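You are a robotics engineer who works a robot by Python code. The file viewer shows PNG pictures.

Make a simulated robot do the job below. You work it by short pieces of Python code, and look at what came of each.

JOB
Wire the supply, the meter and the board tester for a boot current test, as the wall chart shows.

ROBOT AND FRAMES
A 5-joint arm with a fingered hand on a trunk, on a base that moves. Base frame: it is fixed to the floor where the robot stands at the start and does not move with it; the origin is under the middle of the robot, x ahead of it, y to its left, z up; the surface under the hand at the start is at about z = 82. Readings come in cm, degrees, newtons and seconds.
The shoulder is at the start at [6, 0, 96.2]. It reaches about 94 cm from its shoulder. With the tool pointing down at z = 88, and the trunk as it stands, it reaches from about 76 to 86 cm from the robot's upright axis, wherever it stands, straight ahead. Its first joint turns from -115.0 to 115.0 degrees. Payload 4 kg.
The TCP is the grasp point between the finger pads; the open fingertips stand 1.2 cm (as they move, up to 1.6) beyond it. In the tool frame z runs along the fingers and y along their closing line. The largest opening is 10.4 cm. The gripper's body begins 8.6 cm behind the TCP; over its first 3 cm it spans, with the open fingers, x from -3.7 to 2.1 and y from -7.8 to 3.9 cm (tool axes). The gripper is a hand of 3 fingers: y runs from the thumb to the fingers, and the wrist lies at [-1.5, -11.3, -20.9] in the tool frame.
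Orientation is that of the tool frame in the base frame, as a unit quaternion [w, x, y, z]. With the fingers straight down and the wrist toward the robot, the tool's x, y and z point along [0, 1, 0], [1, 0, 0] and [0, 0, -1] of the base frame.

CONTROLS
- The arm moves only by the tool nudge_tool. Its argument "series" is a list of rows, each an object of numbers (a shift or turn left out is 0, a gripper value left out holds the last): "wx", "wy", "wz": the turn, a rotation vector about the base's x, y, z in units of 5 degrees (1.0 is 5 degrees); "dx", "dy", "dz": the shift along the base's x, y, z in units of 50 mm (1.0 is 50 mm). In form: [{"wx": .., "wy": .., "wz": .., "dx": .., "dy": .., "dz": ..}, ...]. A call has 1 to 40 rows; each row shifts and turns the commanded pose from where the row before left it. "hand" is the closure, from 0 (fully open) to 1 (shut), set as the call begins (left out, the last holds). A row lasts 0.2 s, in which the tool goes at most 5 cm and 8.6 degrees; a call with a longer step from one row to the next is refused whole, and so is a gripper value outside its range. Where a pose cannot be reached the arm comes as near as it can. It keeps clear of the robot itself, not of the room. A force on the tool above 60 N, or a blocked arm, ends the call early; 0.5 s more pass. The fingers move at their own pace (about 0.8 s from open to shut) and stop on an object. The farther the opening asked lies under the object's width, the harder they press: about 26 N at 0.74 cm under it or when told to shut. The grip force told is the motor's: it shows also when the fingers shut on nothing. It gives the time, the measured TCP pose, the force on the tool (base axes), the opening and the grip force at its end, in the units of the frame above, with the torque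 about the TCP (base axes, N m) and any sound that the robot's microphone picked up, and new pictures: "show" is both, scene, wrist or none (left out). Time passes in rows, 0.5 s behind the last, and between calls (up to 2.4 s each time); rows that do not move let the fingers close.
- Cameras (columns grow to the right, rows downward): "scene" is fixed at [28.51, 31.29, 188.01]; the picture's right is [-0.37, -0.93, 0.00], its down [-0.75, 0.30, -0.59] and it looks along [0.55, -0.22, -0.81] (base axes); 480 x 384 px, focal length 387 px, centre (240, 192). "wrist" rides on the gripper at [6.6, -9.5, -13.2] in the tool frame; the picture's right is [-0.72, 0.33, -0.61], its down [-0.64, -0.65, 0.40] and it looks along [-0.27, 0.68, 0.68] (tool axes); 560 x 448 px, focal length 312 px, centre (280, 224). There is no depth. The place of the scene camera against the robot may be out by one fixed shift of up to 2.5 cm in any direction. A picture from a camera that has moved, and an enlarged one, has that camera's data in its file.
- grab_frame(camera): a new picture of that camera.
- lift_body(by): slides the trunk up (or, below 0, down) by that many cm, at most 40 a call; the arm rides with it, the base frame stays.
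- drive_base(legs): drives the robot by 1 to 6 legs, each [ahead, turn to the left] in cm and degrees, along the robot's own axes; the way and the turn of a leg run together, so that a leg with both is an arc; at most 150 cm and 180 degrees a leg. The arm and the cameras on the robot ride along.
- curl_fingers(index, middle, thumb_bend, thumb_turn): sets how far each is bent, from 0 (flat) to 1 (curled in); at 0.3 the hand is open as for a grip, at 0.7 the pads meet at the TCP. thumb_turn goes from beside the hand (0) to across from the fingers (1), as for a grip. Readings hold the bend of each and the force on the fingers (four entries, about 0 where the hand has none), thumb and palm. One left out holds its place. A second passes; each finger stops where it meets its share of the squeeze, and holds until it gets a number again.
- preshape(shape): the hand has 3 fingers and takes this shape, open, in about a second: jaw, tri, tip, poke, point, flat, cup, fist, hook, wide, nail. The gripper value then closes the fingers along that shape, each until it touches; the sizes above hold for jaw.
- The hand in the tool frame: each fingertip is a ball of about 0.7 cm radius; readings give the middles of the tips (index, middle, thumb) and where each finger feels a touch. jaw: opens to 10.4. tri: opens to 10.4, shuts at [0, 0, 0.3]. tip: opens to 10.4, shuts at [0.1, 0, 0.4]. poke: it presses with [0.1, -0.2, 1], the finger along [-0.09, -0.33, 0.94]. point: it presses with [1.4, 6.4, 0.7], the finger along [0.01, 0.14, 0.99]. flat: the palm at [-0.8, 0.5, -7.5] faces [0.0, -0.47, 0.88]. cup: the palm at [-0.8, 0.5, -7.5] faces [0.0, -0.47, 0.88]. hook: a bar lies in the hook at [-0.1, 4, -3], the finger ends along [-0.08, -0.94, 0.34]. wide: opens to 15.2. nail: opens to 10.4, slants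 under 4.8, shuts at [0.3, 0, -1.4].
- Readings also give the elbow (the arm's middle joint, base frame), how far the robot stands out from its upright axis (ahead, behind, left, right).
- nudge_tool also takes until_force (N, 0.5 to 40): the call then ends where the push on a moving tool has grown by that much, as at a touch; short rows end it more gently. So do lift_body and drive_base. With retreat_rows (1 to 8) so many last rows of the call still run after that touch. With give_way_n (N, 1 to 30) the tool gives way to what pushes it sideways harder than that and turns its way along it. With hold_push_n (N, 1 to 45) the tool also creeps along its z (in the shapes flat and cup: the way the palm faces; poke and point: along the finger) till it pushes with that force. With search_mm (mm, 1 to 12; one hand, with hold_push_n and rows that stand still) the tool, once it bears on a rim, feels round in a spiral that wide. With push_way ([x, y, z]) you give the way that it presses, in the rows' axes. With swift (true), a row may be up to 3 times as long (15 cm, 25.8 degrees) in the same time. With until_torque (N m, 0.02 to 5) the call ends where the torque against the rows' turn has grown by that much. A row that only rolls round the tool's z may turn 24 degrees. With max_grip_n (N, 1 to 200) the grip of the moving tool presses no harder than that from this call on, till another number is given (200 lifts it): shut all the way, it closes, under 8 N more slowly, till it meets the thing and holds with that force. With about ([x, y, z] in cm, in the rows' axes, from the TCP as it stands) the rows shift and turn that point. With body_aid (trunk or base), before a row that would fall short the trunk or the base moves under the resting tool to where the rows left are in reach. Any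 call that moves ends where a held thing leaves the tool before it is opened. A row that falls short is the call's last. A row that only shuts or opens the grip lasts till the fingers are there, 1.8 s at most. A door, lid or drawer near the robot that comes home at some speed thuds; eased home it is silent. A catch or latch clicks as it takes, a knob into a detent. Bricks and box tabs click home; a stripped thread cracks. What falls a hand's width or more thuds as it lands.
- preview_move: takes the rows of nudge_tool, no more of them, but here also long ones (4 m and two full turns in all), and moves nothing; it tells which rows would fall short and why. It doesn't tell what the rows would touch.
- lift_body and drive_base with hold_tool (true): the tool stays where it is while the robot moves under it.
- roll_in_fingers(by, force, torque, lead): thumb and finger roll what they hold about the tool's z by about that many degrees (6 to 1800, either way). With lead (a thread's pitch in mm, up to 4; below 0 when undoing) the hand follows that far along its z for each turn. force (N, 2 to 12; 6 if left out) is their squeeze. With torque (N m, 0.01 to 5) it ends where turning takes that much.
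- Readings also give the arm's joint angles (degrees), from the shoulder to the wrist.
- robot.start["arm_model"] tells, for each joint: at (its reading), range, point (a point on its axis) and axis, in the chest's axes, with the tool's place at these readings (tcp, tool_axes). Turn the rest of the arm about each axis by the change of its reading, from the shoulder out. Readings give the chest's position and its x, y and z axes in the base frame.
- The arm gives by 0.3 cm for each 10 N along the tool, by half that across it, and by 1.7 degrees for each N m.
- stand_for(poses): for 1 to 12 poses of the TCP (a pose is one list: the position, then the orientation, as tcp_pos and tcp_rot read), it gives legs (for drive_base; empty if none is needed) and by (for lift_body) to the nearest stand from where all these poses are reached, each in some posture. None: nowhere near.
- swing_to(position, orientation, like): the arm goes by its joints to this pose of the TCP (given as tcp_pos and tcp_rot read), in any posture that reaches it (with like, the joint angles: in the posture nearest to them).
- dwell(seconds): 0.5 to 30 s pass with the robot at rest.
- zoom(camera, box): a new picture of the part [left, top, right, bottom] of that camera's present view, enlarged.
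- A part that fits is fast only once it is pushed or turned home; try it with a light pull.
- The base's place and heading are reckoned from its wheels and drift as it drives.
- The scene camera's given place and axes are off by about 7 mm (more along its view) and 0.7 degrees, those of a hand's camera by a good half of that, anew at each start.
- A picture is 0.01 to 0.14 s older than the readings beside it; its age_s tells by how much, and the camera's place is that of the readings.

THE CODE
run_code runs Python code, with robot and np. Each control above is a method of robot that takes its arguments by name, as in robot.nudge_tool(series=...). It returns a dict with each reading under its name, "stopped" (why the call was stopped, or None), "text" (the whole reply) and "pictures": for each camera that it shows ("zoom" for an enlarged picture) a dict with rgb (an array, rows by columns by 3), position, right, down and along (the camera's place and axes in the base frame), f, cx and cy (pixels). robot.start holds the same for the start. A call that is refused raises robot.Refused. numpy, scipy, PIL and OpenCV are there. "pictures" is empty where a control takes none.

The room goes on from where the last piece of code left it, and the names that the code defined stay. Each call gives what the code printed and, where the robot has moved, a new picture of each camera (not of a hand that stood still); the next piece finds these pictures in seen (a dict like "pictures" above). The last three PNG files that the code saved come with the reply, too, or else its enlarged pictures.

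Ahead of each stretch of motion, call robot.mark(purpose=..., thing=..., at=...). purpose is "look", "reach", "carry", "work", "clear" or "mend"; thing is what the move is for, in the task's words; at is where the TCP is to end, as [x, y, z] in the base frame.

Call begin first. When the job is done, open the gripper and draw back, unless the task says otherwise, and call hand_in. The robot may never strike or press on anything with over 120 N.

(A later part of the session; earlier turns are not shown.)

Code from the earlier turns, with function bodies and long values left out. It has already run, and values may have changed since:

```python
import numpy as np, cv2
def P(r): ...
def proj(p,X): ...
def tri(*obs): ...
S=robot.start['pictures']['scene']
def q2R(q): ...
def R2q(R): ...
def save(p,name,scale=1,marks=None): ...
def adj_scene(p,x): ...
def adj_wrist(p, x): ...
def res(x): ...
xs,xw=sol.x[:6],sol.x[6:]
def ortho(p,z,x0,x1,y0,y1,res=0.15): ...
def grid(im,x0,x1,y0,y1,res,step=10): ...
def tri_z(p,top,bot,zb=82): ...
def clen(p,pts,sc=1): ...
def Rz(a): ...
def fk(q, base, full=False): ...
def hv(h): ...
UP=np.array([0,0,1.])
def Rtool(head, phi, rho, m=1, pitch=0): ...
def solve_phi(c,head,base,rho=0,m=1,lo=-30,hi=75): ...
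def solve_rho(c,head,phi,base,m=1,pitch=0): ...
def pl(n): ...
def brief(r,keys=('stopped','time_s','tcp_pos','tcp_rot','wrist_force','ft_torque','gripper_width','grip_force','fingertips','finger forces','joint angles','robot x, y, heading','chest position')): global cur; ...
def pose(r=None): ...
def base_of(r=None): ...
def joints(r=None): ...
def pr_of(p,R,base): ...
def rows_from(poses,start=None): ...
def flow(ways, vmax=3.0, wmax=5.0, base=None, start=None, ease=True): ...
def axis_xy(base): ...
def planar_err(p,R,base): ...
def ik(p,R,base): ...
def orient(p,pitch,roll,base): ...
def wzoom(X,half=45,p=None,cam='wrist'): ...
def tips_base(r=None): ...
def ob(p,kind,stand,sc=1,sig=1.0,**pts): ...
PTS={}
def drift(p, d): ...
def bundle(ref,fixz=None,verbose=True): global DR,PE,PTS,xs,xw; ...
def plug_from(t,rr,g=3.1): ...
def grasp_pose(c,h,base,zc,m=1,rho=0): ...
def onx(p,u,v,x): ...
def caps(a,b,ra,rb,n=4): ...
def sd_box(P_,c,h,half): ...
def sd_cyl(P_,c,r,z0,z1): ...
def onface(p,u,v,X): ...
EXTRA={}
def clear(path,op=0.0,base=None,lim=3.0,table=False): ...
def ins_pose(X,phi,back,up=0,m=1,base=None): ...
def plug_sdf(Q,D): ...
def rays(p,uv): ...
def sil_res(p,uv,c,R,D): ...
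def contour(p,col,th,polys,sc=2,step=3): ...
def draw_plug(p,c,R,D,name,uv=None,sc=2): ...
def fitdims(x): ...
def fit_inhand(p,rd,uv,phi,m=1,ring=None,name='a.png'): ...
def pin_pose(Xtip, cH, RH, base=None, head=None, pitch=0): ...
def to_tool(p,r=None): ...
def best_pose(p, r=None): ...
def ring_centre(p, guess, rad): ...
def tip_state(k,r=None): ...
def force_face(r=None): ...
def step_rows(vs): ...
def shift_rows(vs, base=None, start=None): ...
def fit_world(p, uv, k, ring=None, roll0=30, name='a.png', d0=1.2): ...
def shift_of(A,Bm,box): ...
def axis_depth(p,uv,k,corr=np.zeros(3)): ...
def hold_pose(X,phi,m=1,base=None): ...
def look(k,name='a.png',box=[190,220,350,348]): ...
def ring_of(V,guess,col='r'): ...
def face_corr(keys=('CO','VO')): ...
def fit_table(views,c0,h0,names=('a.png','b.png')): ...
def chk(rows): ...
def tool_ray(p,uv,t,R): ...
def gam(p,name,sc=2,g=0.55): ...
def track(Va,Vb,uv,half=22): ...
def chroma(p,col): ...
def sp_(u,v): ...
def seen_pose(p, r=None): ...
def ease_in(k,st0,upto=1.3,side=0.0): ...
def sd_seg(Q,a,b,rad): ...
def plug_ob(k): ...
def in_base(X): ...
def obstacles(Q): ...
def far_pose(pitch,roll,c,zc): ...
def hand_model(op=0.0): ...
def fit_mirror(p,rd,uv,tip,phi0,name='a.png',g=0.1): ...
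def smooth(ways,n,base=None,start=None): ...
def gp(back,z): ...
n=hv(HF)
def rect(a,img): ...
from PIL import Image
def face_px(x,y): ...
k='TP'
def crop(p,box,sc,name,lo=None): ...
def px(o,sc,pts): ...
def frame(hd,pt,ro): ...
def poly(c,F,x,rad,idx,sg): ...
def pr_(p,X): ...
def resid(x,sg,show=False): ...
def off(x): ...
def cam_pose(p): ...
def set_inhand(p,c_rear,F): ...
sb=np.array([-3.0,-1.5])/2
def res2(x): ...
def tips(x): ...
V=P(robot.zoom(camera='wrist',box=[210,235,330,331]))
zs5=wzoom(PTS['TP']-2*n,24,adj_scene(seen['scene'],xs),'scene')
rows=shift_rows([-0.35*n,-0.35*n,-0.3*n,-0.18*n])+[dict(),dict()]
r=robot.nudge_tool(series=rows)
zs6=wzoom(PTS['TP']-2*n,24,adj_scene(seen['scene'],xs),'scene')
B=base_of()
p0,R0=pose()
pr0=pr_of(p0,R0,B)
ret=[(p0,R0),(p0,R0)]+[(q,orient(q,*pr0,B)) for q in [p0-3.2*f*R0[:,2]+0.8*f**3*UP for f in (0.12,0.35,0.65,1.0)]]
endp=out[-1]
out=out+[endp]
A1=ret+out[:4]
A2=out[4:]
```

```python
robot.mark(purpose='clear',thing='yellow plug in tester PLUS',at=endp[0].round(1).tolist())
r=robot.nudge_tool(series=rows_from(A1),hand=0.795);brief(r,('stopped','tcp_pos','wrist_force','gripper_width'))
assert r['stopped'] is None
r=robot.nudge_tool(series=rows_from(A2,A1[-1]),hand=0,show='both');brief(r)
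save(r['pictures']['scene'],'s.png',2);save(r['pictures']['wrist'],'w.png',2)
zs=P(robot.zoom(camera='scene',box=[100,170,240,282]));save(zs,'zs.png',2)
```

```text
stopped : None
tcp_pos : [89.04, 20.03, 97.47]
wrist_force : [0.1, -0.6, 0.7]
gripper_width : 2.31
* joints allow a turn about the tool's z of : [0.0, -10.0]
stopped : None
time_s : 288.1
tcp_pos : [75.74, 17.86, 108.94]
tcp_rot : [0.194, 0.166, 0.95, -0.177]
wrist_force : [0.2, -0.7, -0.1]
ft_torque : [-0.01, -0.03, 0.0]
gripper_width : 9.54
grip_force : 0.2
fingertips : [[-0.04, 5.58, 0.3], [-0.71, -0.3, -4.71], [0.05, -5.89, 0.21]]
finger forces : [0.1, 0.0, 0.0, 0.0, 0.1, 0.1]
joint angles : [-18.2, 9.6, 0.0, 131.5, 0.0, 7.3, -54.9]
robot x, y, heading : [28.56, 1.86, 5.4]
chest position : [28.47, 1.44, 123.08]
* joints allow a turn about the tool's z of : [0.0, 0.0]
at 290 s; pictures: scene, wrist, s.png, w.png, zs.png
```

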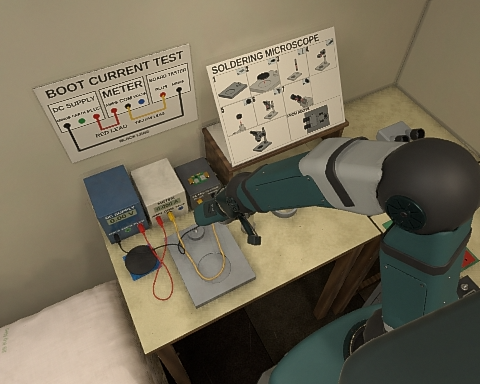

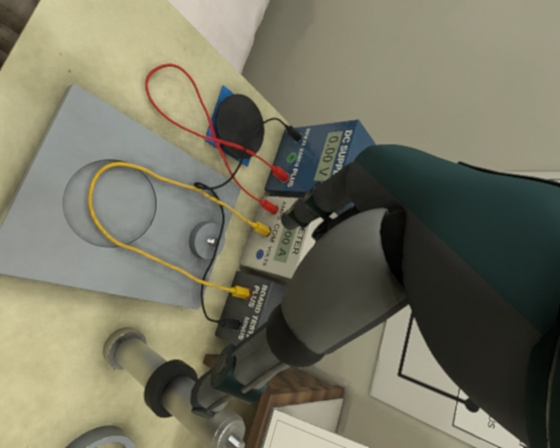

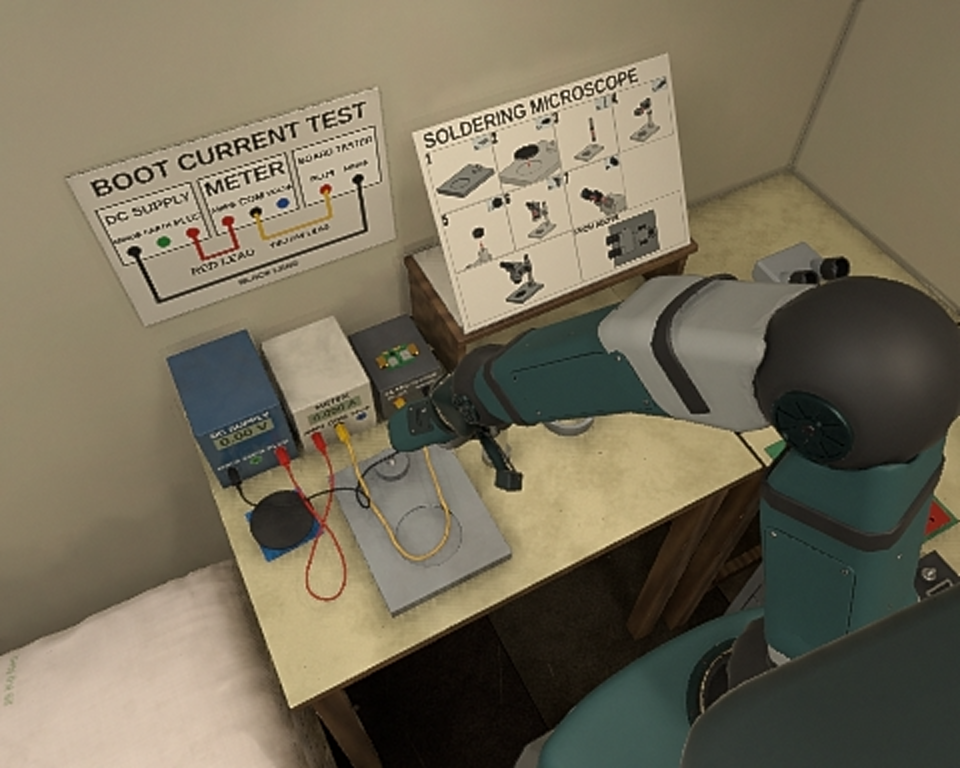

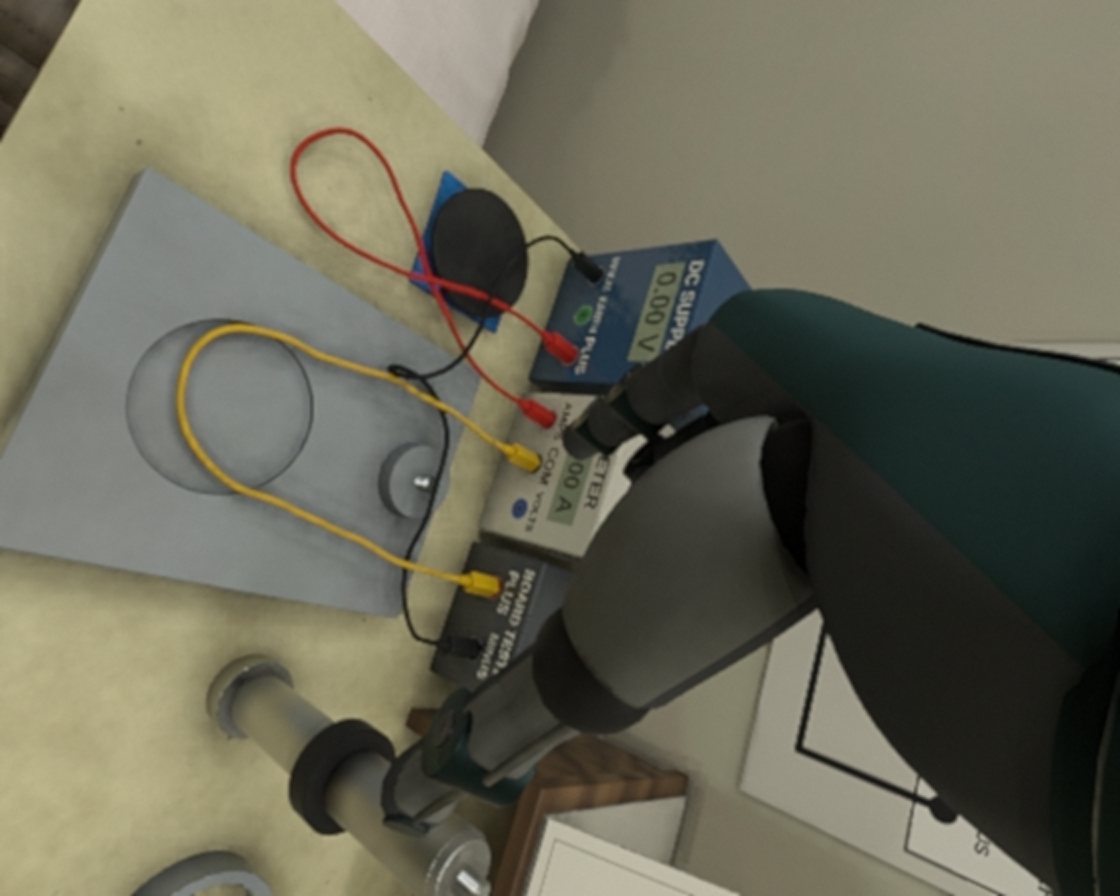

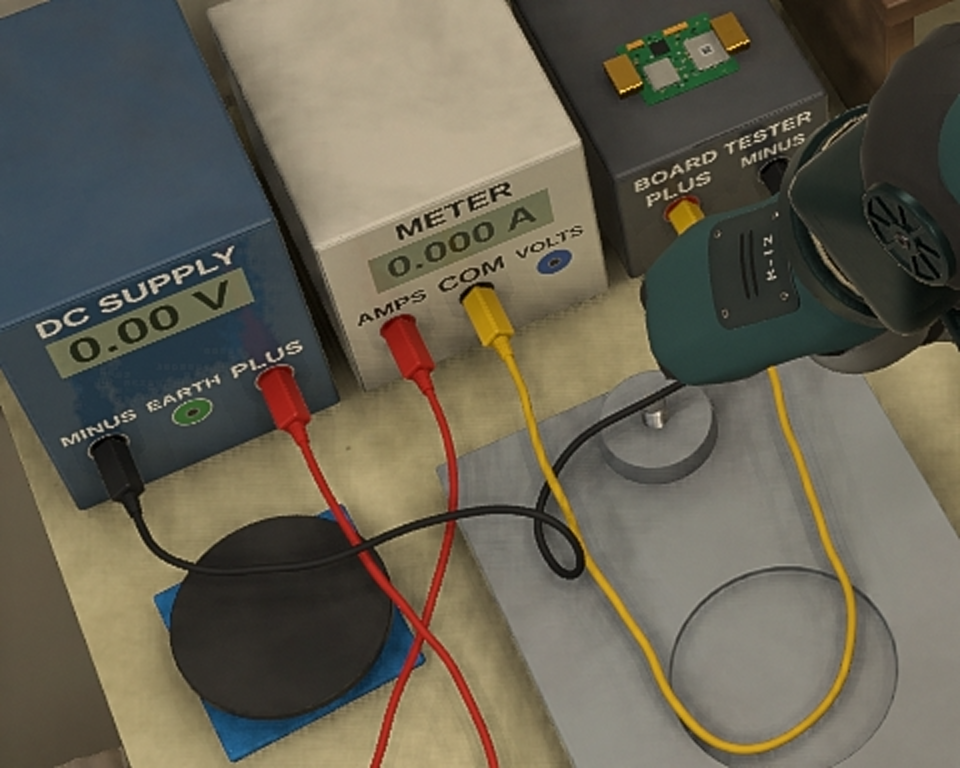

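```python
Zf=P(robot.zoom(camera='wrist',box=[200,112,330,340]));af=adj_wrist(Zf,xw)
im=cv2.resize(Zf['rgb'],None,fx=2,fy=2,interpolation=cv2.INTER_CUBIC).copy()
for kk in('SM','SP','AM','CO','TP','TM'):
    u,v=proj(af,PTS[kk]-3.8*n)*2;cv2.circle(im,(int(u),int(v)),3,(0,255,255),-1)
Image.fromarray(im).save('f1.png')
zc=P(robot.zoom(camera='scene',box=[30,35,205,175]));save(zc,'f2.png',2)
now=P(robot.grab_frame(camera='scene'))
Image.fromarray(cv2.resize(np.hstack([S['rgb'][90:370,70:480],now['rgb'][90:370,70:480]]),None,fx=1.8,fy=1.8,interpolation=cv2.INTER_CUBIC)).save('f3.png')
```

```text
at 295 s; pictures: f1.png, f2.png, f3.png
```

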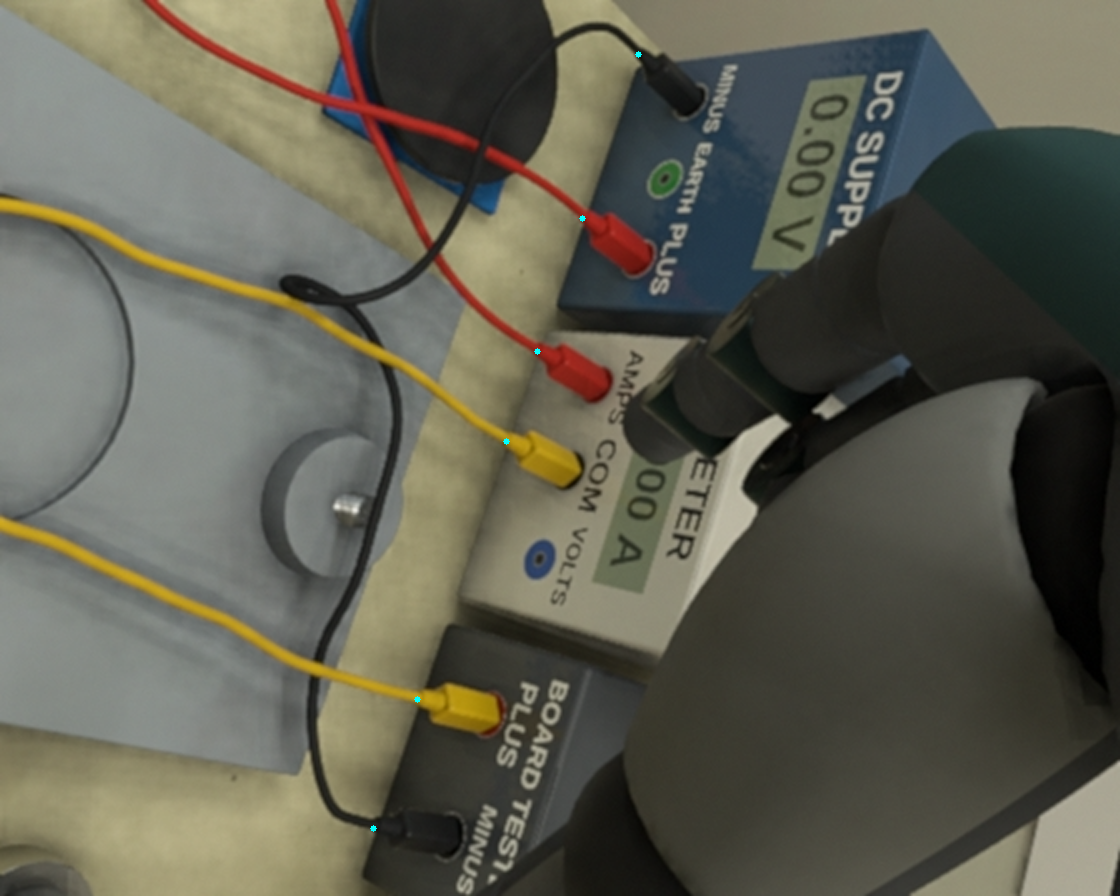

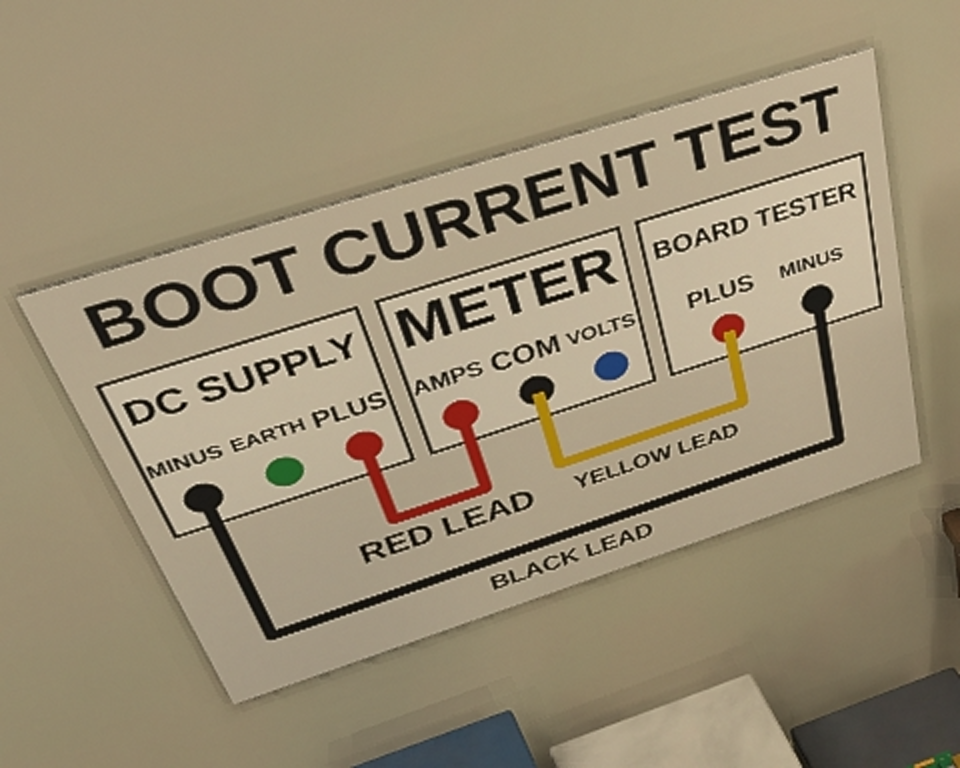

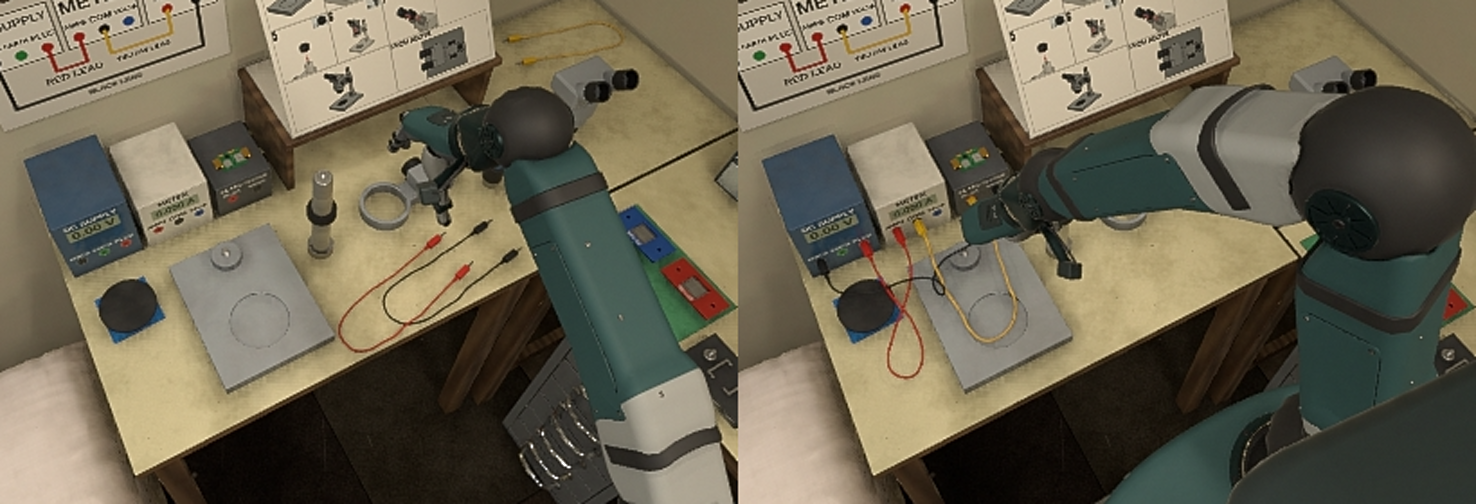

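Request:
hand_in()

```text
Handed in.
```

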